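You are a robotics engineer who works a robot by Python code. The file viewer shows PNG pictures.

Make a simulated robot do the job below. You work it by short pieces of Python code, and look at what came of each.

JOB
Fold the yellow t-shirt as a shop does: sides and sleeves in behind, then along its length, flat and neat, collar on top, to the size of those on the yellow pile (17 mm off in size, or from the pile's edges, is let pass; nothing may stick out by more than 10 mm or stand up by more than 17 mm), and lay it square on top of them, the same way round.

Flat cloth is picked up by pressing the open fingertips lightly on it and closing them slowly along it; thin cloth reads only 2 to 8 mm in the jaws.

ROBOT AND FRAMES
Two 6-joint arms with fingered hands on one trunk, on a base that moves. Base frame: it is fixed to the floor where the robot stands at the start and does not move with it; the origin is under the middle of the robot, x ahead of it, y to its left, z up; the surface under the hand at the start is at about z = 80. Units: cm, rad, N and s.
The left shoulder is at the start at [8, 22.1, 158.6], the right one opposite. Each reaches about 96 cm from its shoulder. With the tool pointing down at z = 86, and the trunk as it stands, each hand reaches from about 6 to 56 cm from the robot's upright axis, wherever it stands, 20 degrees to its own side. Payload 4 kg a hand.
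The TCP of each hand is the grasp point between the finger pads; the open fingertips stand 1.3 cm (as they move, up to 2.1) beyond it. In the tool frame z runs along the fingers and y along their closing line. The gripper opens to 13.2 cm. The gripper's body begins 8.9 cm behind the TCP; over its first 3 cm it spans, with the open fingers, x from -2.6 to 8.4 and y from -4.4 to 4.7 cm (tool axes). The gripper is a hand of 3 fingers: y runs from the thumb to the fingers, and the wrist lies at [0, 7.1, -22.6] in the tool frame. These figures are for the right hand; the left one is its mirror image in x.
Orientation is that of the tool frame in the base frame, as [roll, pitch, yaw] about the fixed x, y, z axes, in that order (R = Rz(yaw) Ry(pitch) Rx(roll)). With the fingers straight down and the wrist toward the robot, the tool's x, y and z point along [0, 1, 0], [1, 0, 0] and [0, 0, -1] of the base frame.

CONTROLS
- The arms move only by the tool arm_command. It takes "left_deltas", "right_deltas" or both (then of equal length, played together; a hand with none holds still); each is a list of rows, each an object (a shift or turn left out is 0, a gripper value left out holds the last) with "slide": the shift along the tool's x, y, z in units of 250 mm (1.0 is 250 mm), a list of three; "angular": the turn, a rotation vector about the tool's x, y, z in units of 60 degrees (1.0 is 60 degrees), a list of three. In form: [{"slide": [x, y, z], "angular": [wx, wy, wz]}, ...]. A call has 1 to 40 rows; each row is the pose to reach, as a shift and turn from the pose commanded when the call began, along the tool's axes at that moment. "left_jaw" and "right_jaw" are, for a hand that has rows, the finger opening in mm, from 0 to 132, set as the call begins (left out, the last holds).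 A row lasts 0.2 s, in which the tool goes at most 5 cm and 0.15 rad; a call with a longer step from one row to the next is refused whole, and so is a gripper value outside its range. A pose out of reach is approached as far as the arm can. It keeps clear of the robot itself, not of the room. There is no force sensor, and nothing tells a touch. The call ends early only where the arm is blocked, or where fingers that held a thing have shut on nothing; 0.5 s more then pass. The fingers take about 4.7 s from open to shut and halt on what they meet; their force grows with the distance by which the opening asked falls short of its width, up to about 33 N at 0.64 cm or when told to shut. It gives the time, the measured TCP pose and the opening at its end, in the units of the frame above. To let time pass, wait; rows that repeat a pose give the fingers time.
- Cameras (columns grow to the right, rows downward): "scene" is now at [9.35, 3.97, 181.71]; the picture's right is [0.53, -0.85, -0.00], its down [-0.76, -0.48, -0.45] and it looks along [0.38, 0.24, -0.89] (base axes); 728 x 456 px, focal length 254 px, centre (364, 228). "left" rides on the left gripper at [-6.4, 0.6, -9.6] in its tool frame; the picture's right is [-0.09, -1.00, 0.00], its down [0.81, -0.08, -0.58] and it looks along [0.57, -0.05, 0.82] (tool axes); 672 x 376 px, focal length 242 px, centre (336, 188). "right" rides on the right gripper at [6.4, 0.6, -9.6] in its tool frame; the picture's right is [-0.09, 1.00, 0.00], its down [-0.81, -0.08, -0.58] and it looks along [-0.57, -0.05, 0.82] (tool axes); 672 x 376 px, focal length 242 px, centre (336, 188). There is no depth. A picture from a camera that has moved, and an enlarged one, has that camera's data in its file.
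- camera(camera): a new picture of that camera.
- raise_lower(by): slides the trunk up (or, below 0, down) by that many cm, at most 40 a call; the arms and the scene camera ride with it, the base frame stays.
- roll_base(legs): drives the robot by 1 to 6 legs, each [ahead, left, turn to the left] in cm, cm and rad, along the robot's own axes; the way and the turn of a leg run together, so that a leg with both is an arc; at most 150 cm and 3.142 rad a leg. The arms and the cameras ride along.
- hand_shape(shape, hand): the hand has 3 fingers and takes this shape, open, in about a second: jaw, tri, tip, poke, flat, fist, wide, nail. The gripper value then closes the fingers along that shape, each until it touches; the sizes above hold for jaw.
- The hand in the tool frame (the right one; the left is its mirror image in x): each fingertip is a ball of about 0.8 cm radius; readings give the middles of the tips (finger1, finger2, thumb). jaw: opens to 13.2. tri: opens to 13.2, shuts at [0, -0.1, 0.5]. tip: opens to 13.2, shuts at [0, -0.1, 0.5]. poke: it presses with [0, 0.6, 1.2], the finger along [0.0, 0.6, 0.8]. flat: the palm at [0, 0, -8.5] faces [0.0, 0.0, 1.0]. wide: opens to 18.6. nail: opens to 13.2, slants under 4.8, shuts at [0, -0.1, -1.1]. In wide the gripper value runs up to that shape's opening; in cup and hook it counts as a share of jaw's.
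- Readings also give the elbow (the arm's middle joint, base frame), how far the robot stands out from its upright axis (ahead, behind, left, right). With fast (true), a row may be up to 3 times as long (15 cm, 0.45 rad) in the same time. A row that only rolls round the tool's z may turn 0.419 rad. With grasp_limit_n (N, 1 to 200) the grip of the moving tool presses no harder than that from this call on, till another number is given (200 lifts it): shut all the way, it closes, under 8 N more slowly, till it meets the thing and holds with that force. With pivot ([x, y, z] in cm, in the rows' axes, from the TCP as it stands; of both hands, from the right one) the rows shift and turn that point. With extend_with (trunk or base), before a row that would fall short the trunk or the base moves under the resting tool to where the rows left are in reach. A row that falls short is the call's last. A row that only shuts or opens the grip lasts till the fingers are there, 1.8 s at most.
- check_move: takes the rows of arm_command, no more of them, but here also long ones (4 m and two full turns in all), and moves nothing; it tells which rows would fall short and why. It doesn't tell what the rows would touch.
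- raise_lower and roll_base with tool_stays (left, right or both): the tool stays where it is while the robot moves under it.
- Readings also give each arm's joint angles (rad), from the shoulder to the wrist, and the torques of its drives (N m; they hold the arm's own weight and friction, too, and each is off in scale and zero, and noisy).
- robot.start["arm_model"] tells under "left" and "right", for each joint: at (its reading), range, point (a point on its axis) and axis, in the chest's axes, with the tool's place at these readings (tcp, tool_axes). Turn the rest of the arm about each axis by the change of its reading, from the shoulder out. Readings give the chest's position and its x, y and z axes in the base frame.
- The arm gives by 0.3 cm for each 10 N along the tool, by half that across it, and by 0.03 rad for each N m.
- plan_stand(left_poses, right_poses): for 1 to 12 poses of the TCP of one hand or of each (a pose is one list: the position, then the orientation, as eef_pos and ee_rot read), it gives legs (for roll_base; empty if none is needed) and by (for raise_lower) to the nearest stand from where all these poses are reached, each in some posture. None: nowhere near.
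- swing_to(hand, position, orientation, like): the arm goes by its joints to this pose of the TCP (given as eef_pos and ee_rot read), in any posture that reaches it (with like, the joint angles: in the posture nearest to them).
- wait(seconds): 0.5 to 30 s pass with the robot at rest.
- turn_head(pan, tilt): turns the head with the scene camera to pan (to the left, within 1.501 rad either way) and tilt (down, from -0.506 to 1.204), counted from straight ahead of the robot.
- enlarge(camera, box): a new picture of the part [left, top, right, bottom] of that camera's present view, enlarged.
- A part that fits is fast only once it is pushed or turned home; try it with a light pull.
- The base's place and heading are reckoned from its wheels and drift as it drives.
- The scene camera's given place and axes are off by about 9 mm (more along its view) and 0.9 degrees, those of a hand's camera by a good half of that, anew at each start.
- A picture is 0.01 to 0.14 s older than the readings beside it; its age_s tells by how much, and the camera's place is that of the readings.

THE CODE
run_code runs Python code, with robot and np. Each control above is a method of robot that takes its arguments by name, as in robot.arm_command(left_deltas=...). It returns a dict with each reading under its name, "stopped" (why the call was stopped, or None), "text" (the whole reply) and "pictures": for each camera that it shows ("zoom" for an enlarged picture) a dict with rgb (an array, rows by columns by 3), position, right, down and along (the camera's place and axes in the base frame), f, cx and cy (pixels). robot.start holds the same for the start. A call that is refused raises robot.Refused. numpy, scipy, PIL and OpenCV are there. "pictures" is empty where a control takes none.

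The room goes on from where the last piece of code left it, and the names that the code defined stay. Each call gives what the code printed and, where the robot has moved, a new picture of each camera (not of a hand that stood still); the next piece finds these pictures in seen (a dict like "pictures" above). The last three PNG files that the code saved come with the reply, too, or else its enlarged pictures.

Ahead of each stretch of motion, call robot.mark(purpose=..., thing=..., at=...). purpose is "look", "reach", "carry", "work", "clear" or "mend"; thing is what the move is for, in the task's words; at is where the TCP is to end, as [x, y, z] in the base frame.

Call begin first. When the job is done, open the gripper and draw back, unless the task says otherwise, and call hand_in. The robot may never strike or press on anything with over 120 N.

Request:
begin()

```text
The code runs in /workdir/runs/start0.
time_s: 0.0
left_eef_pos: [44.22, 59.34, 99.67]
left_ee_rot: [-3.14, 0.0, 1.569]
left_finger_gap: 13.18
left_shape: jaw
left_fingertips: [[-1.13, 7.38, 0.55], [1.19, 7.34, 0.51], [0.06, -7.46, 0.42]]
left_joint angles: [0.712, 0.55, 0.0, 0.953, -0.485, -2.016, -0.808]
left_joint torques: [0.45, 17.26, -0.22, 5.94, -0.45, -0.31, 0.46]
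left_elbow: [25.3, 37.0, 128.6]
right_eef_pos: [56.72, 1.79, 99.8]
right_ee_rot: [-3.14, 0.002, 1.571]
right_finger_gap: 13.18
right_shape: jaw
right_fingertips: [[1.19, 7.35, 0.54], [-1.24, 7.36, 0.59], [0.0, -7.47, 0.42]]
right_joint angles: [-0.405, 0.716, 0.0, 0.665, 0.283, -2.019, 0.443]
right_joint torques: [-0.33, 26.76, -0.19, 3.98, 0.3, -0.35, 0.08]
right_elbow: [33.2, -11.3, 132.8]
trunk travel left (down, up): [-83.8, 0.2]
robot x, y, heading: [-0.1, -0.25, 0.001]
stands out: [70.0, 29.0, 65.0, 31.0]
chest position: [0.48, 0.27, 158.57]
chest axes: [[1.0, 0.0, -0.003], [0.0, 1.0, -0.0017], [0.003, 0.0017, 1.0]]
head pan, tilt: [0.564, 1.103]
at 0 s; pictures: scene, right, left
```

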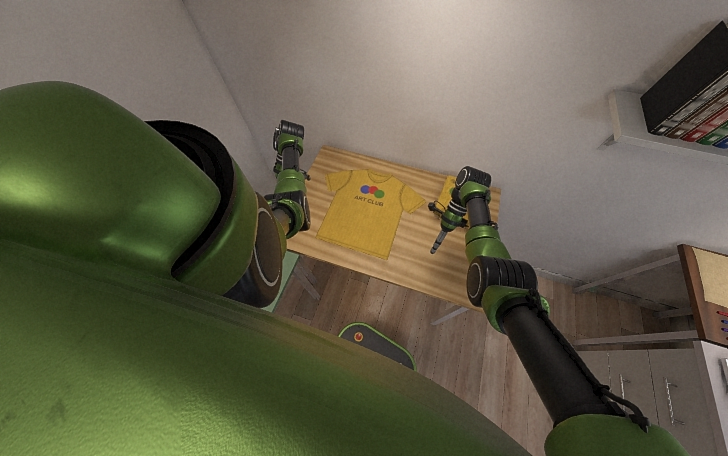

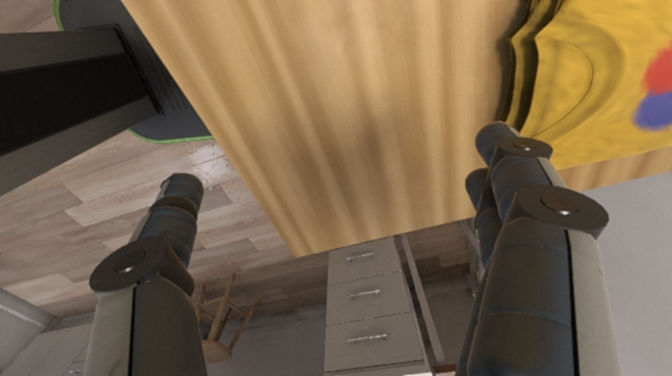

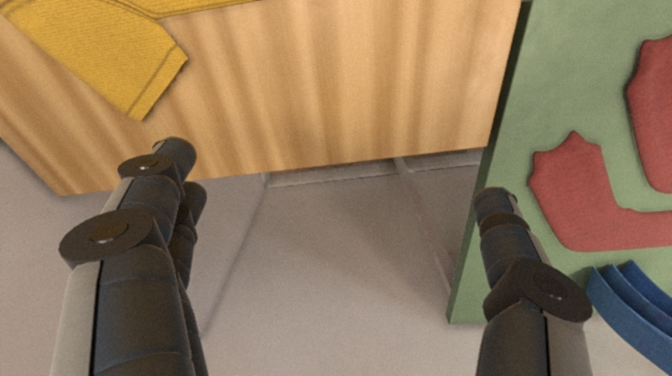

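```python
import numpy as np, json
from PIL import Image
s=robot.start
print(s.keys())
for k,p in s['pictures'].items():
    print(k,{a:(b if a!='rgb' else b.shape) for a,b in p.items()})
print(s['arm_model'])
z=robot.enlarge(camera='scene',box=[270,110,520,320])
z2=robot.enlarge(camera='scene',box=[310,150,440,270])
z3=robot.enlarge(camera='scene',box=[410,150,520,260])
print(z['text'])
print({a:(b if a!='rgb' else b.shape) for a,b in z['pictures']['zoom'].items()})
```

```text
dict_keys(['stopped', 'text', 'time_s', 'left_eef_pos', 'left_ee_rot', 'left_finger_gap', 'left_shape', 'left_fingertips', 'left_joint angles', 'left_joint torques', 'left_elbow', 'right_eef_pos', 'right_ee_rot', 'right_finger_gap', 'right_shape', 'right_fingertips', 'right_joint angles', 'right_joint torques', 'right_elbow', 'trunk travel left (down, up)', 'robot x, y, heading', 'stands out', 'chest position', 'chest axes', 'head pan, tilt', 'pictures', 'arm_model'])
scene {'position': array([  9.35,   3.97, 181.71]), 'right': array([ 5.344e-01, -8.453e-01, -2.000e-04]), 'down': array([-0.7559, -0.4778, -0.4475]), 'along': array([ 0.3782,  0.2393, -0.8943]), 'f': 254.0, 'cx': 364.0, 'cy': 228.0, 'age_s': 0.044, 'rgb': (456, 728, 3)}
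right {'position': array([ 57.3 ,   8.15, 109.4 ]), 'right': array([ 0.9958, -0.0919, -0.001 ]), 'down': array([-0.0744, -0.8125,  0.5781]), 'along': array([-0.0539, -0.5756, -0.816 ]), 'f': 242.5, 'cx': 336.0, 'cy': 188.0, 'age_s': 0.036, 'rgb': (376, 672, 3)}
left {'position': array([ 44.74,  53.11, 109.36]), 'right': array([-0.9958, -0.0914,  0.0012]), 'down': array([-0.0741,  0.8153,  0.5742]), 'along': array([-0.0534,  0.5717, -0.8187]), 'f': 242.5, 'cx': 336.0, 'cy': 188.0, 'age_s': 0.052, 'rgb': (376, 672, 3)}
{'left': {'at': [0.7114, 0.55048, 0.0, 0.95208, -0.48538, -2.01551, -0.80896], 'range': [[-1.8675, 1.8675], [-1.15192, 2.16421], [0.0, 0.0], [0.03491, 2.56563], [-2.86234, 2.86234], [-2.00713, 2.00713], [-3.00197, 3.00197]], 'point': [[7.49, 21.8, 10.43], [7.52, 21.82, 0.07], [12.01, 25.67, -9.5], [24.92, 36.78, -29.83], [33.0, 43.75, -34.32], [50.58, 58.9, -35.83], [46.11, 58.94, -41.22]], 'axis': [[-0.003, -0.0017, 1.0], [0.6529, -0.7574, 0.0007], [0.0, 0.0, 0.0], [0.6529, -0.7574, 0.0007], [-0.7559, -0.6515, 0.0649], [0.5548, -0.6899, -0.465], [0.6391, -0.0045, 0.7691]], 'slides': [False, False, False, False, False, False, False], 'tcp': [43.62, 59.01, -58.43], 'tool_axes': [[0.0025, 1.0, 0.0038], [1.0, -0.0025, 0.0048], [0.0048, 0.0038, -1.0]]}, 'right': {'at': [-0.40404, 0.71524, 0.0, 0.66462, 0.28344, -2.0197, 0.44331], 'range': [[-1.8675, 1.8675], [-1.15192, 2.16421], [0.0, 0.0], [0.03491, 2.56563], [-2.86234, 2.86234], [-2.00713, 2.00713], [-3.00197, 3.00197]], 'point': [[7.49, -22.37, 10.36], [7.52, -22.35, 0.0], [14.33, -19.43, -8.47], [32.85, -11.51, -25.73], [42.08, -7.56, -31.49], [63.09, 1.43, -35.83], [58.61, 1.44, -41.21]], 'axis': [[0.003, 0.0017, -1.0], [0.3932, -0.9194, -0.0004], [0.0, 0.0, 0.0], [0.3932, -0.9194, -0.0004], [0.9033, 0.3864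, -0.1863], [0.3296, -0.9031, -0.2752], [-0.6395, 0.0009, -0.7688]], 'slides': [False, False, False, False, False, False, False], 'tcp': [56.12, 1.45, -58.42], 'tool_axes': [[0.0003, 1.0, 0.0009], [1.0, -0.0003, 0.0043], [0.0043, 0.0009, -1.0]]}}
2.17 times; it has an f, cx and cy of its own
{'position': array([  9.35,   3.97, 181.71]), 'right': array([ 5.344e-01, -8.453e-01, -2.000e-04]), 'down': array([-0.7559, -0.4778, -0.4475]), 'along': array([ 0.3782,  0.2393, -0.8943]), 'f': 551.5, 'cx': 296.7, 'cy': 256.2, 'age_s': 0.044, 'rgb': (456, 728, 3)}
at 0 s; pictures: 002_zoom.png, 003_zoom.png, 004_zoom.png
```

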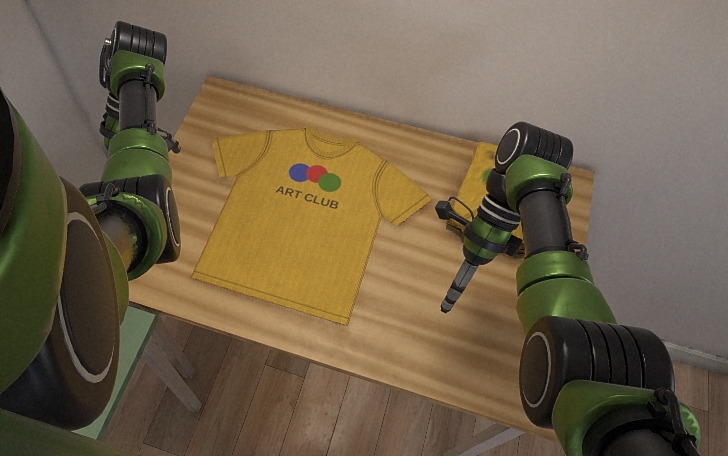

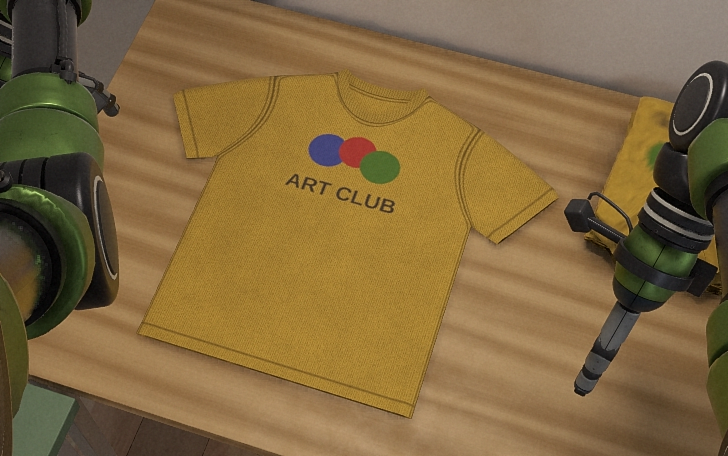

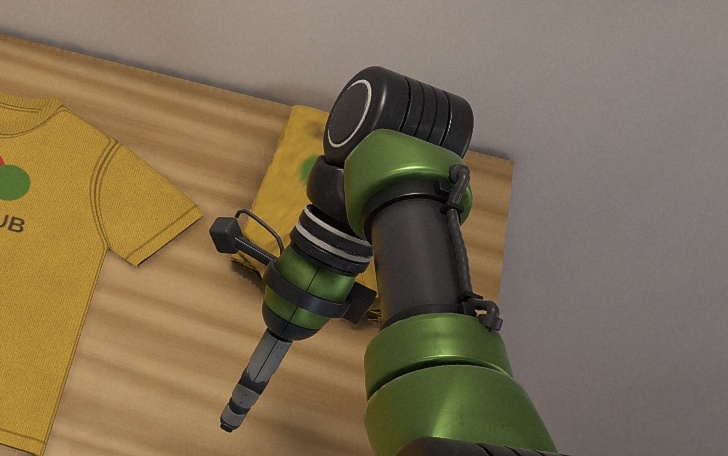

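```python
import cv2
from scipy.spatial.transform import Rotation as Rot
def unproj(p,u,v,z=80.0):
    d=np.array(p['along'])+np.array(p['right'])*(u-p['cx'])/p['f']+np.array(p['down'])*(v-p['cy'])/p['f']
    o=np.array(p['position']);t=(z-o[2])/d[2]
    return o+t*d
def proj(p,X):
    X=np.asarray(X,float)-np.array(p['position'])
    a=X@np.array(p['along'])
    return np.stack([p['cx']+p['f']*(X@np.array(p['right']))/a,p['cy']+p['f']*(X@np.array(p['down']))/a],-1),a
def ortho(p,xr,yr,z=80.0,s=10,grid=5,name=None):
    # picture up = +x, picture left = +y
    H=int((xr[1]-xr[0])*s);W=int((yr[1]-yr[0])*s)
    xs=xr[1]-(np.arange(H)+.5)/s; ys=yr[1]-(np.arange(W)+.5)/s
    X,Y=np.meshgrid(xs,ys,indexing='ij')
    uv,a=proj(p,np.stack([X,Y,np.full_like(X,z)],-1))
    uv[a<=0]=-10
    im=cv2.remap(np.ascontiguousarray(p['rgb']),(uv[...,0]-.5).astype(np.float32),(uv[...,1]-.5).astype(np.float32),cv2.INTER_CUBIC)
    if grid:
        ov=im.copy()
        for x in np.arange(np.ceil(xr[0]/grid)*grid,xr[1],grid):
            r=int((xr[1]-x)*s);cv2.line(ov,(0,r),(W,r),(255,255,255),1)
        for y in np.arange(np.ceil(yr[0]/grid)*grid,yr[1],grid):
            c=int((yr[1]-y)*s);cv2.line(ov,(c,0),(c,H),(255,255,255),1)
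        im=cv2.addWeighted(im,.75,ov,.25,0)
        for x in np.arange(np.ceil(xr[0]/grid)*grid,xr[1],grid):
            r=int((xr[1]-x)*s);cv2.putText(im,'%g'%x,(2,r-2),0,.4,(0,255,255),1)
        for y in np.arange(np.ceil(yr[0]/grid)*grid,yr[1],grid):
            c=int((yr[1]-y)*s);cv2.putText(im,'%g'%y,(c+2,12),0,.4,(0,255,255),1)
    if name: Image.fromarray(im).save(name)
    return im
ortho(z['pictures']['zoom'],(10,110),(-40,80),s=8,name='o1.png')
ortho(s['pictures']['right'],(20,100),(-40,20),s=10,name='o2.png')
ortho(s['pictures']['left'],(10,100),(40,110),s=10,name='o3.png')
```

```text
at 0 s; pictures: o1.png, o2.png, o3.png
```

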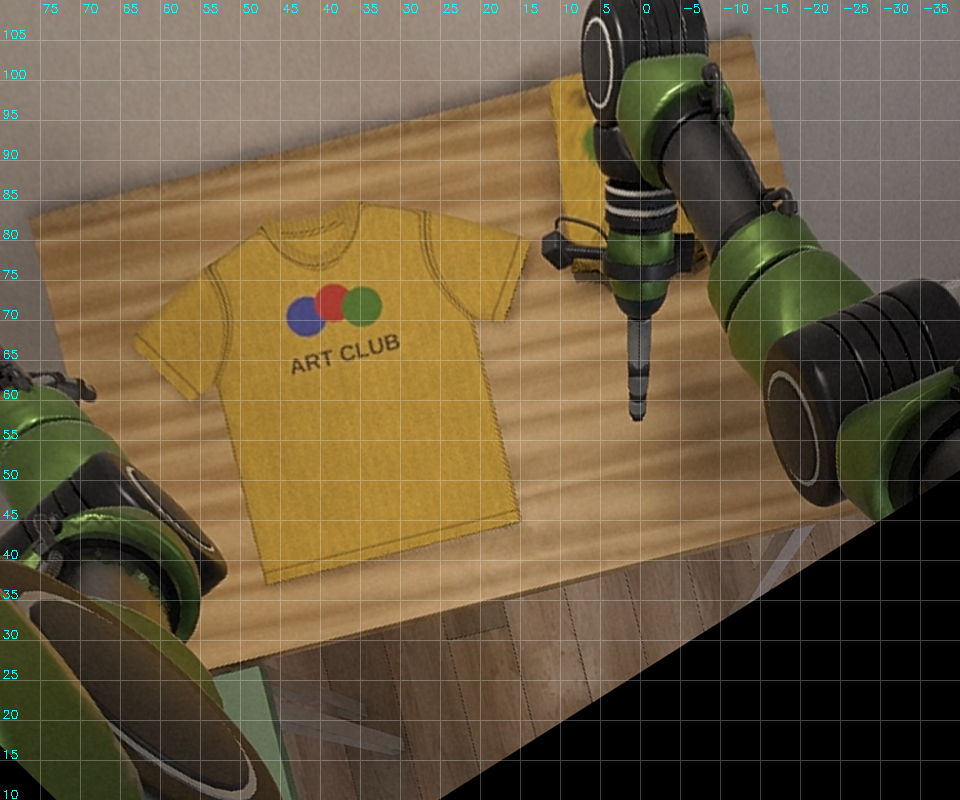

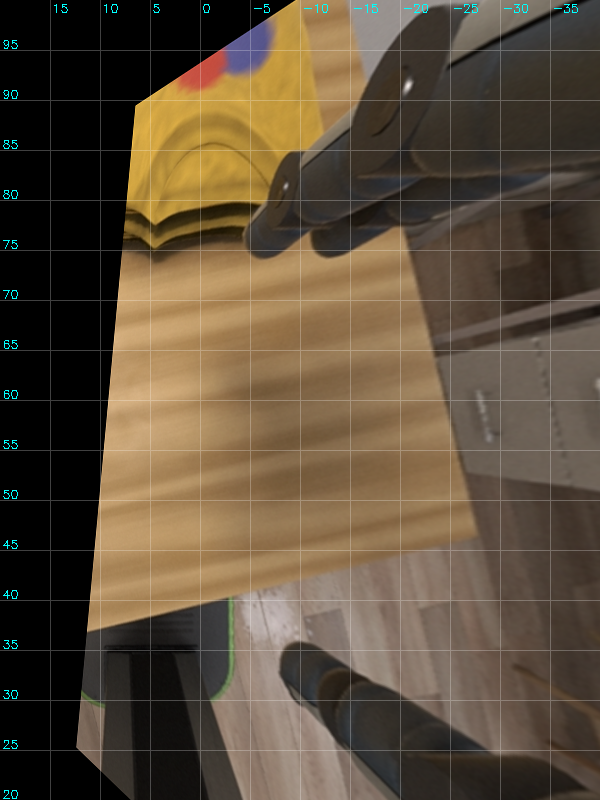

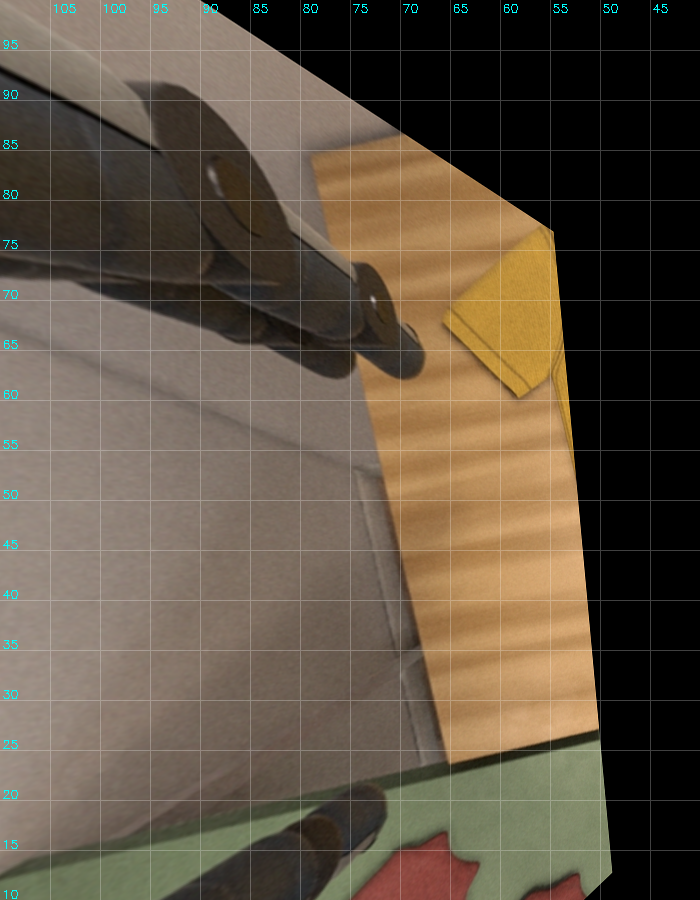

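```python
ortho(s['pictures']['scene'],(-20,140),(-90,110),z=0,s=5,grid=10,name='floor.png')
a=robot.enlarge(camera='scene',box=[250,230,520,400]); Image.fromarray(a['pictures']['zoom']['rgb']).save('base.png')
b=robot.enlarge(camera='right',box=[440,0,672,200]); Image.fromarray(b['pictures']['zoom']['rgb']).save('pile.png')
```

```text
at 0 s; pictures: floor.png, base.png, pile.png
```

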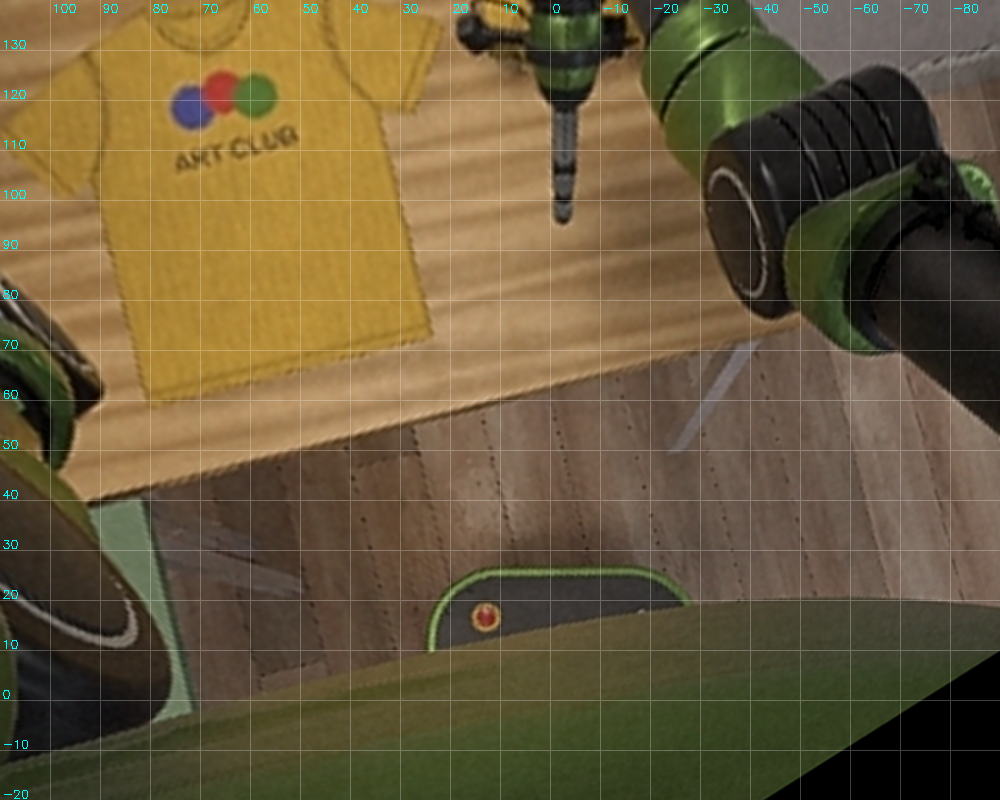

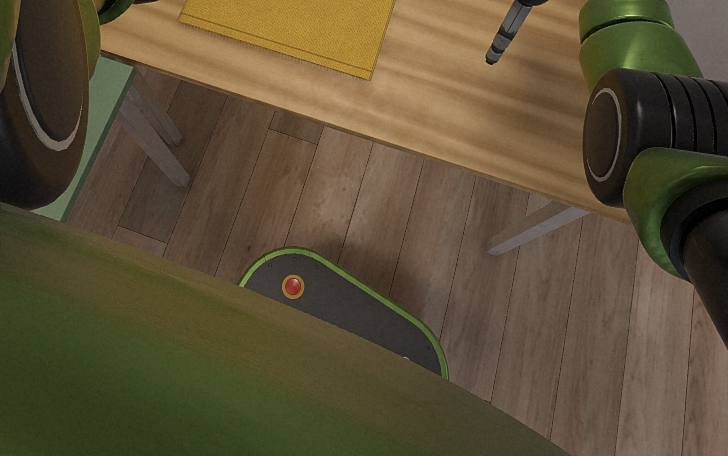

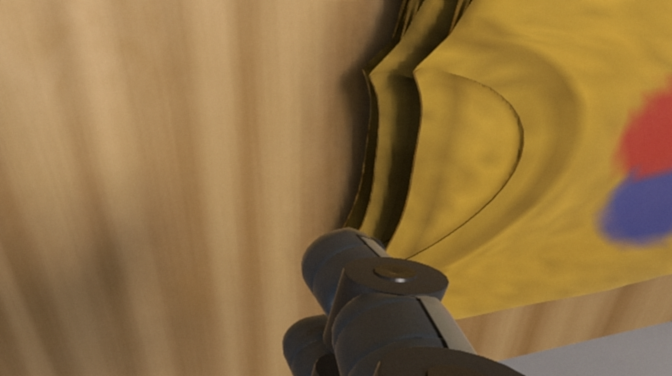

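```python
a=robot.enlarge(camera='scene',box=[350,160,410,200])
b=robot.enlarge(camera='left',box=[70,0,230,130])
c=robot.enlarge(camera='scene',box=[310,220,400,270])
print(a['text'],b['text'],c['text'])
```

```text
11.40 times; it has an f, cx and cy of its own 2.89 times; it has an f, cx and cy of its own 8.09 times; it has an f, cx and cy of its own
at 0 s; pictures: 007_zoom.png, 008_zoom.png, 009_zoom.png
```

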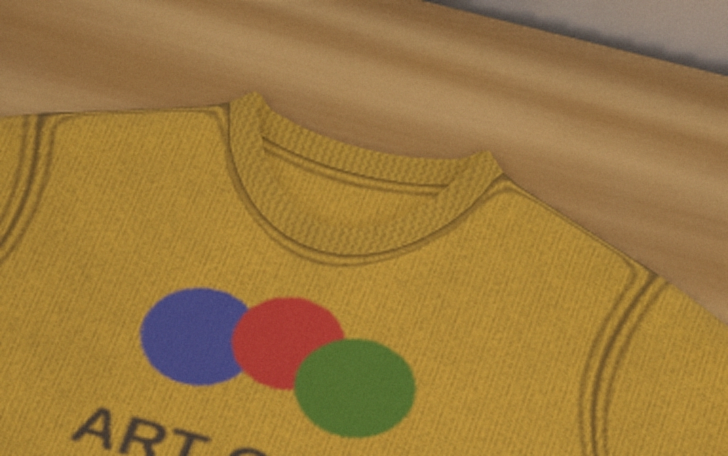

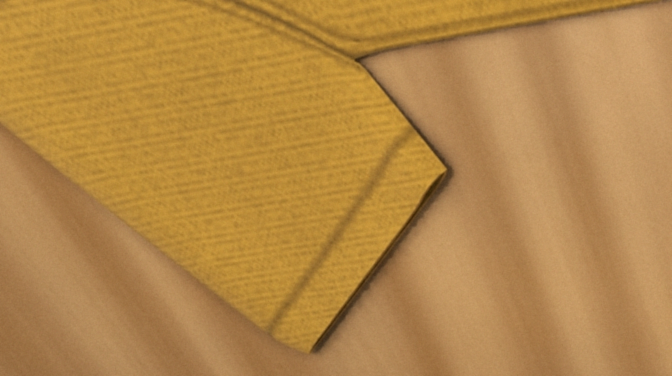

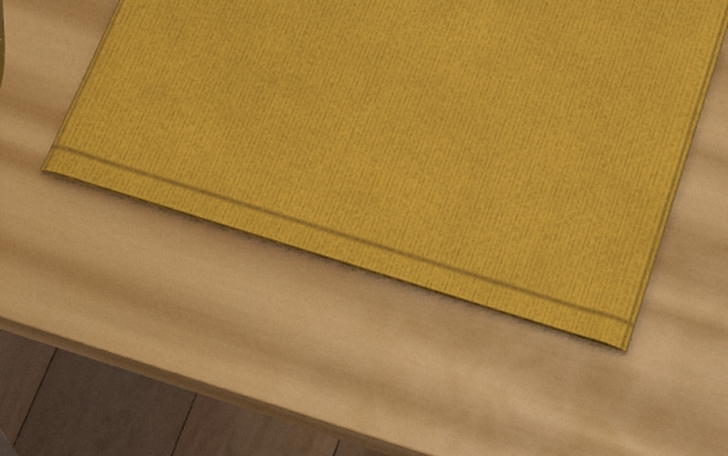

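```python
from scipy.optimize import least_squares
AM=s['arm_model']
def rv(a,t): return Rot.from_rotvec(np.array(a,float)/np.linalg.norm(a)*t).as_matrix()
IDX=[0,1,3,4,5,6]
def fk(side,q,pts=False):
    m=AM[side];R=np.eye(3);t=np.zeros(3);P=[];A=[]
    for k,i in enumerate(IDX):
        p=np.array(m['point'][i]);a=np.array(m['axis'][i]);a=a/np.linalg.norm(a)
        P.append(R@p+t);A.append(R@a)
        th=q[k]-m['at'][i];K=np.array([[0,-a[2],a[1]],[a[2],0,-a[0]],[-a[1],a[0],0]])
        Ri=np.eye(3)+np.sin(th)*K+(1-np.cos(th))*K@K
        t=R@(p-Ri@p)+t;R=R@Ri
    T=R@np.array(m['tcp'])+t;RT=R@np.array(m['tool_axes']).T
    return (T,RT,np.array(P),np.array(A)) if pts else (T,RT)
LIM={sd:np.array([AM[sd]['range'][i] for i in IDX]) for sd in AM}
def ik(side,T,R,q0,it=40,lim=False):
    q=np.array(q0,float)
    for _ in range(it):
        t,r,P,A=fk(side,q,True)
        e=np.r_[(T-t)/30,Rot.from_matrix(R@r.T).as_rotvec()]
        if np.abs(e).max()<1e-4:break
        J=np.vstack([np.cross(A,t-P).T/30,A.T])
        d=J.T@np.linalg.solve(J@J.T+1e-4*np.eye(6),e)
        d*=min(1,.4/np.abs(d).max());q=q+d
        if lim:q=np.clip(q,LIM[side][:,0],LIM[side][:,1])
        else:q[2]=max(q[2],.03)
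    t,r=fk(side,q)
    return q,np.linalg.norm(T-t),np.linalg.norm(Rot.from_matrix(R@r.T).as_rotvec())
for sd in AM:
    q=np.array(s[sd+'_joint angles'])[IDX];T,R,P,A=fk(sd,q,True)
    print(sd,np.array(s['chest position'])+np.array(s['chest axes']).T@T,s[sd+'_eef_pos'],np.linalg.norm(P[2]-P[1]),np.linalg.norm(P[4]-P[2]),np.linalg.norm(T-P[4]))
TH=0.235
def uvw(X,th=None):
    th=TH if th is None else th
    X=np.asarray(X,float);c,s_=np.cos(th),np.sin(th)
    return np.stack([c*X[...,0]+s_*X[...,1],-s_*X[...,0]+c*X[...,1],X[...,2]],-1)
def xyz(U): return uvw(U,-TH)
np.set_printoptions(precision=2,suppress=True,linewidth=160)
pr=s['pictures']['right'];pl=s['pictures']['left'];ps=s['pictures']['scene']
for zz in (10,20,30):
    print(zz,[unproj(pr,*p,zz) for p in [(160,113),(121,28),(212,140),(135,135),(60,10)]],[unproj(ps,*p,zz) for p in [(365,324),(405,348),(338,335)]])
print('col top',[unproj(pr,*p,zz) for zz in (60,70,80,90) for p in [(0,196),(0,72),(0,38)]])
pz=z2['pictures']['zoom']
for n,p in dict(hemL=(138,333),hemR=(413,418),pitL=(217,158),pitR=(470,229),slL_lo=(186,158),slL_hi=(174,95),slR_lo=(496,244),slR_hi=(557,197),shL=(276,76),shR=(480,129),nkL=(342,70),nkR=(426,89)).items():
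    print(n,uvw(unproj(pz,*p,80.2)))
for n,p in dict(slL_lo=(188,59),slL_hi=(142,121),pitL=(156,19),tblNL=(521,0),tblFL=(60,195)).items(): print('left cam',n,uvw(unproj(pl,*p,80.1)))
for n,p in dict(tblNR=(297,257),e=(121,0),e2=(472,217)).items(): print('right cam',n,uvw(unproj(pr,*p,80)))
pz1=z['pictures']['zoom']
for n,p in dict(FL=(209,75),FR=(594,170),n1=(130,301),n2=(550,434)).items(): print('scene tbl',n,uvw(unproj(pz1,*p,80)))
```

```text
left [43.8990591  59.19538702 99.91105582] [44.22, 59.34, 99.67] 37.69047094425857 34.40537742436697 23.64770280501229
right [ 56.47244439   1.68944319 100.02452651] [56.72, 1.79, 99.8] 37.69810870587542 34.408010813484005 23.64084221947579
10 [array([-18.06, -17.61,  10.  ]), array([-16.44,  11.64,  10.  ]), array([ -1.32, -31.16,  10.  ]), array([-33.81, -25.83,  10.  ]), array([-33.55,  18.21,  10.  ])] [array([24.63, 12.91, 10.  ]), array([ 26.02, -15.11,  10.  ]), array([10.15, 23.72, 10.  ])]
20 [array([-10.48, -15.02,  20.  ]), array([-9.02, 11.29, 20.  ]), array([  4.58, -27.21,  20.  ]), array([-24.65, -22.41,  20.  ]), array([-24.41,  17.2 ,  20.  ])] [array([23.74, 12.39, 20.  ]), array([ 25.05, -14.  ,  20.  ]), array([10.11, 22.57, 20.  ])]
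30 [array([ -2.89, -12.43,  30.  ]), array([-1.61, 10.93, 30.  ]), array([ 10.48, -23.25,  30.  ]), array([-15.48, -18.99,  30.  ]), array([-15.27,  16.18,  30.  ])] [array([22.85, 11.87, 30.  ]), array([ 24.08, -12.89,  30.  ]), array([10.06, 21.42, 30.  ])]
col top [array([-31.88, -21.35,  60.  ]), array([-5.99,  5.45, 60.  ]), array([-1.18, 10.44, 60.  ]), array([-13.82, -15.38,  70.  ]), array([ 6.82,  6.  , 70.  ]), array([10.66,  9.98, 70.  ]), array([ 4.23, -9.41, 80.  ]), array([19.63,  6.54, 80.  ]), array([22.5 ,  9.51, 80.  ]), array([22.28, -3.44, 90.  ]), array([32.44,  7.09, 90.  ]), array([34.33,  9.05, 90.  ])]
hemL [46.76 36.7  80.2 ]
hemR [47.1   3.74 80.2 ]
pitL [72.35 37.05 80.2 ]
pitR [72.6   4.02 80.2 ]
slL_lo [71.08 40.77 80.2 ]
slL_hi [79.8  46.08 80.2 ]
slR_lo [71.58  0.5  80.2 ]
slR_hi [80.53 -5.   80.2 ]
shL [87.08 34.48 80.2 ]
shR [87.47  6.65 80.2 ]
nkL [90.87 26.5  80.2 ]
nkR [91.43 15.02 80.2 ]
left cam slL_lo [72.07 42.54 80.1 ]
left cam slL_hi [81.01 48.12 80.1 ]
left cam pitL [73.48 38.78 80.1 ]
left cam tblNL [38.15 42.38 80.1 ]
left cam tblFL [99.98 56.86 80.1 ]
right cam tblNR [ 38.97 -37.71  80.  ]
right cam e [38.46  2.42 80.  ]
right cam e2 [ 69.95 -37.66  80.  ]
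scene tbl FL [98.53 54.77 80.  ]
scene tbl FR [100.06 -37.85  80.  ]
scene tbl n1 [38.13 46.2  80.  ]
scene tbl n2 [ 39.29 -35.83  80.  ]
at 0 s; pictures: none, as the robot has not moved
```

```python
R0=np.array([[0,1,0],[1,0,0],[0,0,-1.]]).T
def Rz(a): return rv([0,0,1],a) if a else np.eye(3)
def ori(psi,lean=(0,0)):
    # psi: heading of tool y (deg, table axes); lean: deg by which the fingers point toward +u,+v
    l=np.radians(np.array(lean,float));n=np.linalg.norm(l)
    Rt=np.eye(3) if n<1e-9 else rv(np.cross([0,0,-1],[l[0],l[1],0]),n)
    return Rt@Rz(np.radians(psi))@R0
def tochest(base,P,R):
    bu,bv,h,zc=base;Rb=Rz(np.radians(h))
    return Rb.T@(np.array(P,float)-[bu,bv,zc])-[.55,.5,0],Rb.T@R
Q0={sd:np.array(s[sd+'_joint angles'])[IDX] for sd in AM}
def marg(sd,q): return np.min(np.minimum(q-LIM[sd][:,0],LIM[sd][:,1]-q))
def solve_path(sd,keys,q0=None,n=6,show=True):
    q=Q0[sd].copy() if q0 is None else q0.copy();out=[]
    prev=None
    for k in keys:
        base,P,psi,lean=k
        vec=np.r_[base,P,psi,lean].astype(float)
        if prev is None: prev=vec.copy();prev[7]=0
        worst=9
        for t in np.linspace(0,1,n+1)[1:]:
            w=prev+(vec-prev)*t
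            T,R=tochest(w[:4],w[4:7],ori(w[7],w[8:10]))
            q,e,er=ik(sd,T,R,q);worst=min(worst,marg(sd,q) if e<.1 else -e)
        prev=vec;out.append(q.copy())
        if show:print(sd,base,P,psi,lean,q,'marg %.2f worst %.2f err %.1f'%(marg(sd,q),worst,e))
    return out
for bu,bv,h in [(14,10,0),(18,10,0)]:
    lo=(bu,bv,h,130);hi=(bu,bv,h,158.5)
    solve_path('right',[(lo,(87.3,11.7,81.5),90,(0,0)),(hi,(87.3,14,118),90,(0,0)),(hi,(69,-5,118),0,(30,0)),(hi,(50.2,12,118),-90,(0,0)),(lo,(50.2,18,81.5),-90,(0,0))])
    solve_path('left',[(lo,(50.2,11.7,81.5),90,(0,0)),(hi,(50.2,14,118),90,(0,0)),(hi,(69,32,118),0,(30,0)),(hi,(87.3,12,118),-90,(0,0)),(lo,(87.3,18,81.5),-90,(0,0))])
    print()
```

```text
right (14, 10, 0, 130) (87.3, 11.7, 81.5) 90 (0, 0) [-0.44  1.21  0.03 -0.59 -1.58 -1.03] marg -0.00 worst -8.81 err 4.8
right (14, 10, 0, 158.5) (87.3, 14, 118) 90 (0, 0) [-0.47  1.31  0.03 -0.59 -1.68 -1.06] marg -0.00 worst -4.48 err 3.4
right (14, 10, 0, 158.5) (69, -5, 118) 0 (30, 0) [-0.16 25.38  1.98  0.04 -2.4  25.32] marg -23.22 worst -78.39 err 0.0
right (14, 10, 0, 158.5) (50.2, 12, 118) -90 (0, 0) [-0.54 25.15  2.27  0.61 -1.83 27.54] marg -24.54 worst -24.54 err 0.0
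right (14, 10, 0, 130) (50.2, 18, 81.5) -90 (0, 0) [-0.68 25.13  2.02  0.52 -1.54 27.5 ] marg -24.50 worst -24.53 err 0.0
left (14, 10, 0, 130) (50.2, 11.7, 81.5) 90 (0, 0) [-0.45 -0.13  2.16  0.62 -1.66  2.2 ] marg 0.35 worst -0.41 err 0.0
left (14, 10, 0, 158.5) (50.2, 14, 118) 90 (0, 0) [-0.38 -0.05  2.34  0.68 -1.9   2.31] marg 0.11 worst 0.11 err 0.0
left (14, 10, 0, 158.5) (69, 32, 118) 0 (30, 0) [-0.01  0.23  2.    0.   -2.41  0.01] marg -0.40 worst -0.46 err 0.0
left (14, 10, 0, 158.5) (87.3, 12, 118) -90 (0, 0) [-0.4   1.13  0.39 -0.64 -1.79 -1.23] marg 0.22 worst -1.19 err 1.2
left (14, 10, 0, 130) (87.3, 18, 81.5) -90 (0, 0) [-0.32  1.    0.43 -0.65 -1.67 -1.24] marg 0.34 worst -1.74 err 1.7

right (18, 10, 0, 130) (87.3, 11.7, 81.5) 90 (0, 0) [-0.46  1.29  0.03 -0.6  -1.48 -0.93] marg -0.00 worst -9.20 err 9.2
right (18, 10, 0, 158.5) (87.3, 14, 118) 90 (0, 0) [-0.49  1.3   0.03 -0.61 -1.68 -1.04] marg -0.00 worst -0.89 err 0.3
right (18, 10, 0, 158.5) (69, -5, 118) 0 (30, 0) [-0.18 19.01  2.11  0.05 -2.44 19.06] marg -16.84 worst -108.99 err 0.0
right (18, 10, 0, 158.5) (50.2, 12, 118) -90 (0, 0) [-0.61 18.78  2.36  0.57 -1.8  21.31] marg -18.30 worst -18.30 err 0.0
right (18, 10, 0, 130) (50.2, 18, 81.5) -90 (0, 0) [-0.76 18.77  2.11  0.49 -1.51 21.28] marg -18.28 worst -18.30 err 0.0
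left (18, 10, 0, 130) (50.2, 11.7, 81.5) 90 (0, 0) [-0.51 -0.23  2.25  0.6  -1.62  2.24] marg 0.32 worst -0.39 err 0.0
left (18, 10, 0, 158.5) (50.2, 14, 118) 90 (0, 0) [-0.44 -0.15  2.43  0.66 -1.87  2.35] marg 0.13 worst 0.13 err 0.0
left (18, 10, 0, 158.5) (69, 32, 118) 0 (30, 0) [-0.01  0.14  2.12  0.01 -2.44  0.01] marg -0.44 worst -0.49 err 0.0
left (18, 10, 0, 158.5) (87.3, 12, 118) -90 (0, 0) [-0.42  0.95  0.76 -0.68 -1.94 -1.33] marg 0.07 worst -0.47 err 0.0
left (18, 10, 0, 130) (87.3, 18, 81.5) -90 (0, 0) [-0.34  0.85  0.71 -0.67 -1.78 -1.3 ] marg 0.23 worst 0.09 err 0.0
at 0 s; pictures: none, as the robot has not moved
```

```python
def rod(a,th):
    K=np.array([[0,-a[2],a[1]],[a[2],0,-a[0]],[-a[1],a[0],0]]);return np.eye(3)+np.sin(th)*K+(1-np.cos(th))*K@K
def wrap(a): return (a+np.pi)%(2*np.pi)-np.pi
def pk1(a,p,q):
    p=p-a*(a@p);q=q-a*(a@q);return np.arctan2(a@np.cross(p,q),p@q)
G={}
for sd in AM:
    m=AM[sd];at=np.array(m['at'])[IDX];T,R,P,A=fk(sd,at,True)
    G[sd]=dict(at=at,T=T,R=R,P=P,A=A,wl=R.T@(P[4]-T))
    print(sd,G[sd]['wl'],[round(float(np.linalg.norm(np.cross(P[4]-P[k],A[k]))),2) for k in (3,5)],(P[4]-P[1])@A[1])
def aik(sd,T,R):
    g=G[sd];P,A,at=g['P'],g['A'],g['at'];W=T+R@g['wl']
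    d1=pk1(A[0],P[4]-P[1],W-P[1]);R1=rod(A[0],d1)
    w=R1.T@(W-P[1]);a=P[2]-P[1];b=P[4]-P[2];la,lb=np.linalg.norm(a),np.linalg.norm(b)
    D=np.linalg.norm(w);c=(D*D-la*la-lb*lb)/(2*la*lb);over=max(0,D-(la+lb-.3))
    e0=pk1(A[2],a,b);e=np.arccos(np.clip(c,-1,1));d3=np.sign(e0)*e-e0
    R3=rod(A[2],d3);d2=pk1(A[1],a+R3@b,w);R13=R1@rod(A[1],d2)@R3
    Rw=R13.T@R@g['R'].T;p=A[5];qv=Rw@p;w1,w2=A[3],A[4]
    k=w1@w2;al=(k*(w2@p)-w1@qv)/(k*k-1);be=(k*(w1@qv)-w2@p)/(k*k-1);cr=np.cross(w1,w2)
    ga=np.sqrt(max(0,(1-al*al-be*be-2*al*be*k)/(cr@cr)));sol=[]
    for sg in (1,-1):
        zv=al*w1+be*w2+sg*ga*cr;d5=pk1(w2,p,zv);d4=pk1(w1,zv,qv)
        Rr=(rod(w1,d4)@rod(w2,d5)).T@Rw;d6=pk1(p,w2,Rr@w2)
        sol.append(wrap(at+np.array([d1,d2,d3,d4,d5,d6])))
    sol.sort(key=lambda q:q[4])
    return sol,over
def show(sd,base,P,psi,lean=(0,0)):
    T,R=tochest(base,P,ori(psi,lean));sol,ov=aik(sd,T,R)
    print('%-5s'%sd,base,P,psi,lean,sol[0],'m %.2f | alt %.2f  over %.1f'%(marg(sd,sol[0]),marg(sd,sol[1]),ov))
print(aik('left',*fk('left',Q0['left'])),Q0['left'])
for b in [(16,8,12),(16,0,20),(18,14,10)]:
  for zc in (128,136):
    show('right',b+(zc,),(87.3,11.7,81.5),90);show('left',b+(zc,),(50.2,11.7,81.5),90)
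  show('right',b+(158.5,),(82,11.7,117),90);show('left',b+(158.5,),(45,11.7,117),90)
  print()
for b in [(16,5,0),(16,5,-15),(16,-5,-10)]:
  for zc in (132,150):
    for P,ln in [((64,12,81.5),0),((70,0,108),15),((75,-20,106),15),((96.5,-20,84),15)]:
        for sd,dv in (('left',7),('right',-7)):
            show(sd,b+(zc,),(P[0],P[1]+dv,P[2]),180,(ln,0))
  print()
```

```text
.01   7.07 -22.57] [0.0, 0.01] 0.004352144363030649
right [  0.     7.07 -22.56] [0.01, 0.01] 0.0011240546528703678
([array([ 0.71,  0.55,  0.95, -0.48, -2.02, -0.81]), array([0.71, 0.55, 0.95, 2.66, 2.02, 2.33])], 0) [ 0.71  0.55  0.95 -0.48 -2.02 -0.81]
right (16, 8, 12, 128) (87.3, 11.7, 81.5) 90 (0, 0) [-0.27  0.92  0.64 -0.64 -1.86 -1.19] m 0.15 | alt 0.15  over 0.0
left  (16, 8, 12, 128) (50.2, 11.7, 81.5) 90 (0, 0) [-0.6  -0.05  2.14  0.65 -1.74  2.19] m 0.27 | alt 0.27  over 0.0
right (16, 8, 12, 136) (87.3, 11.7, 81.5) 90 (0, 0) [-0.27  1.02  0.21 -0.61 -1.59 -0.99] m 0.18 | alt 0.18  over 1.8
left  (16, 8, 12, 136) (50.2, 11.7, 81.5) 90 (0, 0) [-0.6  -0.11  1.96  0.64 -1.54  2.05] m 0.46 | alt 0.36  over 0.0
right (16, 8, 12, 158.5) (82, 11.7, 117) 90 (0, 0) [-0.31  0.73  1.14 -0.72 -2.13 -1.37] m -0.12 | alt -0.12  over 0.0
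left  (16, 8, 12, 158.5) (45, 11.7, 117) 90 (0, 0) [-0.67 -0.11  2.36  0.64 -1.84  2.34] m 0.17 | alt 0.17  over 0.0

right (16, 0, 20, 128) (87.3, 11.7, 81.5) 90 (0, 0) [-0.23  0.97  0.53 -0.6  -1.87 -1.07] m 0.13 | alt 0.13  over 0.0
left  (16, 0, 20, 128) (50.2, 11.7, 81.5) 90 (0, 0) [-0.49 -0.02  2.11  0.73 -1.87  2.02] m 0.14 | alt 0.14  over 0.0
right (16, 0, 20, 136) (87.3, 11.7, 81.5) 90 (0, 0) [-0.23  1.02  0.21 -0.57 -1.65 -0.92] m 0.18 | alt 0.18  over 2.5
left  (16, 0, 20, 136) (50.2, 11.7, 81.5) 90 (0, 0) [-0.5  -0.08  1.93  0.7  -1.69  1.86] m 0.32 | alt 0.32  over 0.0
right (16, 0, 20, 158.5) (82, 11.7, 117) 90 (0, 0) [-0.27  0.76  1.08 -0.69 -2.17 -1.25] m -0.16 | alt -0.16  over 0.0
left  (16, 0, 20, 158.5) (45, 11.7, 117) 90 (0, 0) [-0.52 -0.09  2.34  0.77 -1.98  2.16] m 0.03 | alt 0.03  over 0.0

right (18, 14, 10, 128) (87.3, 11.7, 81.5) 90 (0, 0) [-0.23  0.75  0.96 -0.69 -1.94 -1.34] m 0.07 | alt 0.07  over 0.0
left  (18, 14, 10, 128) (50.2, 11.7, 81.5) 90 (0, 0) [-0.76 -0.04  2.13  0.57 -1.64  2.33] m 0.37 | alt 0.29  over 0.0
right (18, 14, 10, 136) (87.3, 11.7, 81.5) 90 (0, 0) [-0.23  0.79  0.65 -0.64 -1.72 -1.17] m 0.28 | alt 0.28  over 0.0
left  (18, 14, 10, 136) (50.2, 11.7, 81.5) 90 (0, 0) [-0.76 -0.11  1.95  0.57 -1.44  2.2 ] m 0.57 | alt 0.29  over 0.0
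right (18, 14, 10, 158.5) (82, 11.7, 117) 90 (0, 0) [-0.27  0.61  1.34 -0.77 -2.15 -1.5 ] m -0.14 | alt -0.14  over 0.0
left  (18, 14, 10, 158.5) (45, 11.7, 117) 90 (0, 0) [-0.86 -0.08  2.34  0.53 -1.74  2.49] m 0.23 | alt 0.23  over 0.0

left  (16, 5, 0, 132) (64, 19, 81.5) 180 (0, 0) [-0.25 -0.08  2.04 -0.16 -1.29 -2.9 ] m 0.10 | alt -0.11  over 0.0
right (16, 5, 0, 132) (64, 5, 81.5) 180 (0, 0) [-0.59  0.06  1.89 -0.37 -1.36 -2.59] m 0.41 | alt 0.09  over 0.0
left  (16, 5, 0, 132) (70, 7, 108) 180 (15, 0) [-0.55  0.44  2.21 -0.45 -1.74 -2.88] m 0.12 | alt 0.17  over 0.0
right (16, 5, 0, 132) (70, -7, 108) 180 (15, 0) [-0.29  0.37  2.35 -0.24 -1.77 -3.02] m -0.02 | alt -0.04  over 0.0
left  (16, 5, 0, 132) (75, -13, 106) 180 (15, 0) [-0.81  0.71  1.58 -0.63 -1.53 -2.56] m 0.44 | alt 0.36  over 0.0
right (16, 5, 0, 132) (75, -27, 106) 180 (15, 0) [ 0.26  0.4   2.18  0.21 -1.64  3.  ] m -0.00 | alt -0.07  over 0.0
left  (16, 5, 0, 132) (96.5, -13, 84) 180 (15, 0) [-0.59  1.1   0.21 -0.88 -0.64 -2.  ] m 0.18 | alt 0.18  over 5.6
right (16, 5, 0, 132) (96.5, -27, 84) 180 (15, 0) [ 0.17  0.67  0.98  0.21 -0.71  2.88] m 0.12 | alt -0.07  over 0.0
left  (16, 5, 0, 150) (64, 19, 81.5) 180 (0, 0) [-0.25 -0.09  1.52 -0.23 -0.77 -2.78] m 0.22 | alt -0.05  over 0.0
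right (16, 5, 0, 150) (64, 5, 81.5) 180 (0, 0) [-0.59  0.06  1.36 -0.48 -0.87 -2.35] m 0.66 | alt 0.20  over 0.0
left  (16, 5, 0, 150) (70, 7, 108) 180 (15, 0) [-0.55  0.11  2.01 -0.46 -1.27 -2.66] m 0.35 | alt 0.18  over 0.0
right (16, 5, 0, 150) (70, -7, 108) 180 (15, 0) [-0.29  0.    2.14 -0.25 -1.22 -2.89] m 0.12 | alt -0.03  over 0.0
left  (16, 5, 0, 150) (75, -13, 106) 180 (15, 0) [-0.81  0.52  1.36 -0.69 -1.2  -2.3 ] m 0.70 | alt 0.41  over 0.0
right (16, 5, 0, 150) (75, -27, 106) 180 (15, 0) [ 0.26  0.1   1.96  0.23 -1.13  2.89] m 0.12 | alt -0.05  over 0.0
left  (16, 5, 0, 150) (96.5, -13, 84) 180 (15, 0) [-0.6   0.9   0.21 -1.13 -0.53 -1.7 ] m 0.18 | alt 0.18  over 13.8
right (16, 5, 0, 150) (96.5, -27, 84) 180 (15, 0) [ 0.17  0.82  0.21  1.05 -0.16  1.99] m 0.18 | alt 0.18  over 4.3

left  (16, 5, -15, 132) (64, 19, 81.5) 180 (0, 0) [ 0.06 -0.24  2.2  -0.13 -1.27 -2.95] m 0.05 | alt -0.15  over 0.0
right (16, 5, -15, 132) (64, 5, 81.5) 180 (0, 0) [-0.8   0.21  1.7  -0.35 -1.31 -2.62] m 0.39 | alt 0.07  over 0.0
left  (16, 5, -15, 132) (70, 7, 108) 180 (15, 0) [-0.3   0.34  2.4  -0.47 -1.83 -2.92] m 0.08 | alt 0.16  over 0.0
right (16, 5, -15, 132) (70, -7, 108) 180 (15, 0) [-0.54  0.47  2.15 -0.23 -1.67 -3.  ] m -0.00 | alt -0.05  over 0.0
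left  (16, 5, -15, 132) (75, -13, 106) 180 (15, 0) [-0.59  0.59  1.82 -0.66 -1.64 -2.61] m 0.37 | alt 0.37  over 0.0
right (16, 5, -15, 132) (75, -27, 106) 180 (15, 0) [-0.06  0.5   1.99  0.16 -1.54  3.02] m -0.02 | alt -0.12  over 0.0
left  (16, 5, -15, 132) (96.5, -13, 84) 180 (15, 0) [-0.34  0.96  0.43 -0.81 -0.7  -2.09] m 0.39 | alt 0.39  over 0.0
right (16, 5, -15, 132) (96.5, -27, 84) 180 (15, 0) [-0.13  1.01  0.33  0.28 -0.4   2.81] m 0.20 | alt 0.00  over 0.2
left  (16, 5, -15, 150) (64, 19, 81.5) 180 (0, 0) [ 0.06 -0.25  1.67 -0.19 -0.75 -2.85] m 0.15 | alt -0.09  over 0.0
right (16, 5, -15, 150) (64, 5, 81.5) 180 (0, 0) [-0.8   0.23  1.14 -0.47 -0.81 -2.37] m 0.63 | alt 0.19  over 0.0
left  (16, 5, -15, 150) (70, 7, 108) 180 (15, 0) [-0.3  -0.05  2.19 -0.47 -1.3  -2.66] m 0.34 | alt 0.19  over 0.0
right (16, 5, -15, 150) (70, -7, 108) 180 (15, 0) [-0.54  0.15  1.96 -0.25 -1.18 -2.89] m 0.12 | alt -0.03  over 0.0
left  (16, 5, -15, 150) (75, -13, 106) 180 (15, 0) [-0.59  0.36  1.61 -0.69 -1.29 -2.33] m 0.67 | alt 0.42  over 0.0
right (16, 5, -15, 150) (75, -27, 106) 180 (15, 0) [-0.06  0.24  1.78  0.18 -1.08  2.94] m 0.06 | alt -0.10  over 0.0
left  (16, 5, -15, 150) (96.5, -13, 84) 180 (15, 0) [-0.34  0.86  0.21 -1.2  -0.52 -1.61] m 0.18 | alt 0.18  over 8.7
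right (16, 5, -15, 150) (96.5, -27, 84) 180 (15, 0) [-0.13  0.86  0.21  0.75 -0.16  2.32] m 0.18 | alt 0.18  over 8.9

left  (16, -5, -10, 132) (64, 19, 81.5) 180 (0, 0) [ 0.29 -0.2   2.16  0.08 -1.27  3.03] m -0.03 | alt -0.20  over 0.0
right (16, -5, -10, 132) (64, 5, 81.5) 180 (0, 0) [-0.91  0.32  1.54 -0.46 -1.34 -2.43] m 0.58 | alt 0.18  over 0.0
left  (16, -5, -10, 132) (70, 7, 108) 180 (15, 0) [-0.11  0.3   2.47 -0.24 -1.83 -3.04] m -0.03 | alt -0.04  over 0.0
right (16, -5, -10, 132) (70, -7, 108) 180 (15, 0) [-0.69  0.5   2.08 -0.42 -1.68 -2.88] m 0.12 | alt 0.14  over 0.0
left  (16, -5, -10, 132) (75, -13, 106) 180 (15, 0) [-0.52  0.5   2.   -0.55 -1.65 -2.74] m 0.26 | alt 0.27  over 0.0
right (16, -5, -10, 132) (75, -27, 106) 180 (15, 0) [-0.2   0.45  2.09 -0.02 -1.58 -3.13] m -0.13 | alt -0.26  over 0.0
left  (16, -5, -10, 132) (96.5, -13, 84) 180 (15, 0) [-0.3   0.76  0.81 -0.57 -0.76 -2.42] m 0.58 | alt 0.29  over 0.0
right (16, -5, -10, 132) (96.5, -27, 84) 180 (15, 0) [-0.19  0.8   0.74 -0.02 -0.58 -3.12] m -0.11 | alt -0.26  over 0.0
left  (16, -5, -10, 150) (64, 19, 81.5) 180 (0, 0) [ 0.29 -0.21  1.64  0.11 -0.74  2.97] m 0.03 | alt -0.17  over 0.0
right (16, -5, -10, 150) (64, 5, 81.5) 180 (0, 0) [-0.91  0.37  0.94 -0.61 -0.85 -2.11] m 0.89 | alt 0.33  over 0.0
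left  (16, -5, -10, 150) (70, 7, 108) 180 (15, 0) [-0.11 -0.1   2.25 -0.25 -1.22 -2.89] m 0.11 | alt -0.03  over 0.0
right (16, -5, -10, 150) (70, -7, 108) 180 (15, 0) [-0.69  0.2   1.9  -0.44 -1.24 -2.68] m 0.33 | alt 0.16  over 0.0
left  (16, -5, -10, 150) (75, -13, 106) 180 (15, 0) [-0.52  0.23  1.79 -0.58 -1.25 -2.49] m 0.51 | alt 0.30  over 0.0
right (16, -5, -10, 150) (75, -27, 106) 180 (15, 0) [-0.2   0.17  1.88 -0.02 -1.09 -3.12] m -0.12 | alt -0.26  over 0.0
left  (16, -5, -10, 150) (96.5, -13, 84) 180 (15, 0) [-0.3   0.84  0.21 -1.22 -0.41 -1.66] m 0.18 | alt 0.18  over 6.2
right (16, -5, -10, 150) (96.5, -27, 84) 180 (15, 0) [-0.19  0.84  0.21 -0.12 -0.1  -3.01] m -0.01 | alt -0.16  over 6.8
at 0 s; pictures: none, as the robot has not moved
```

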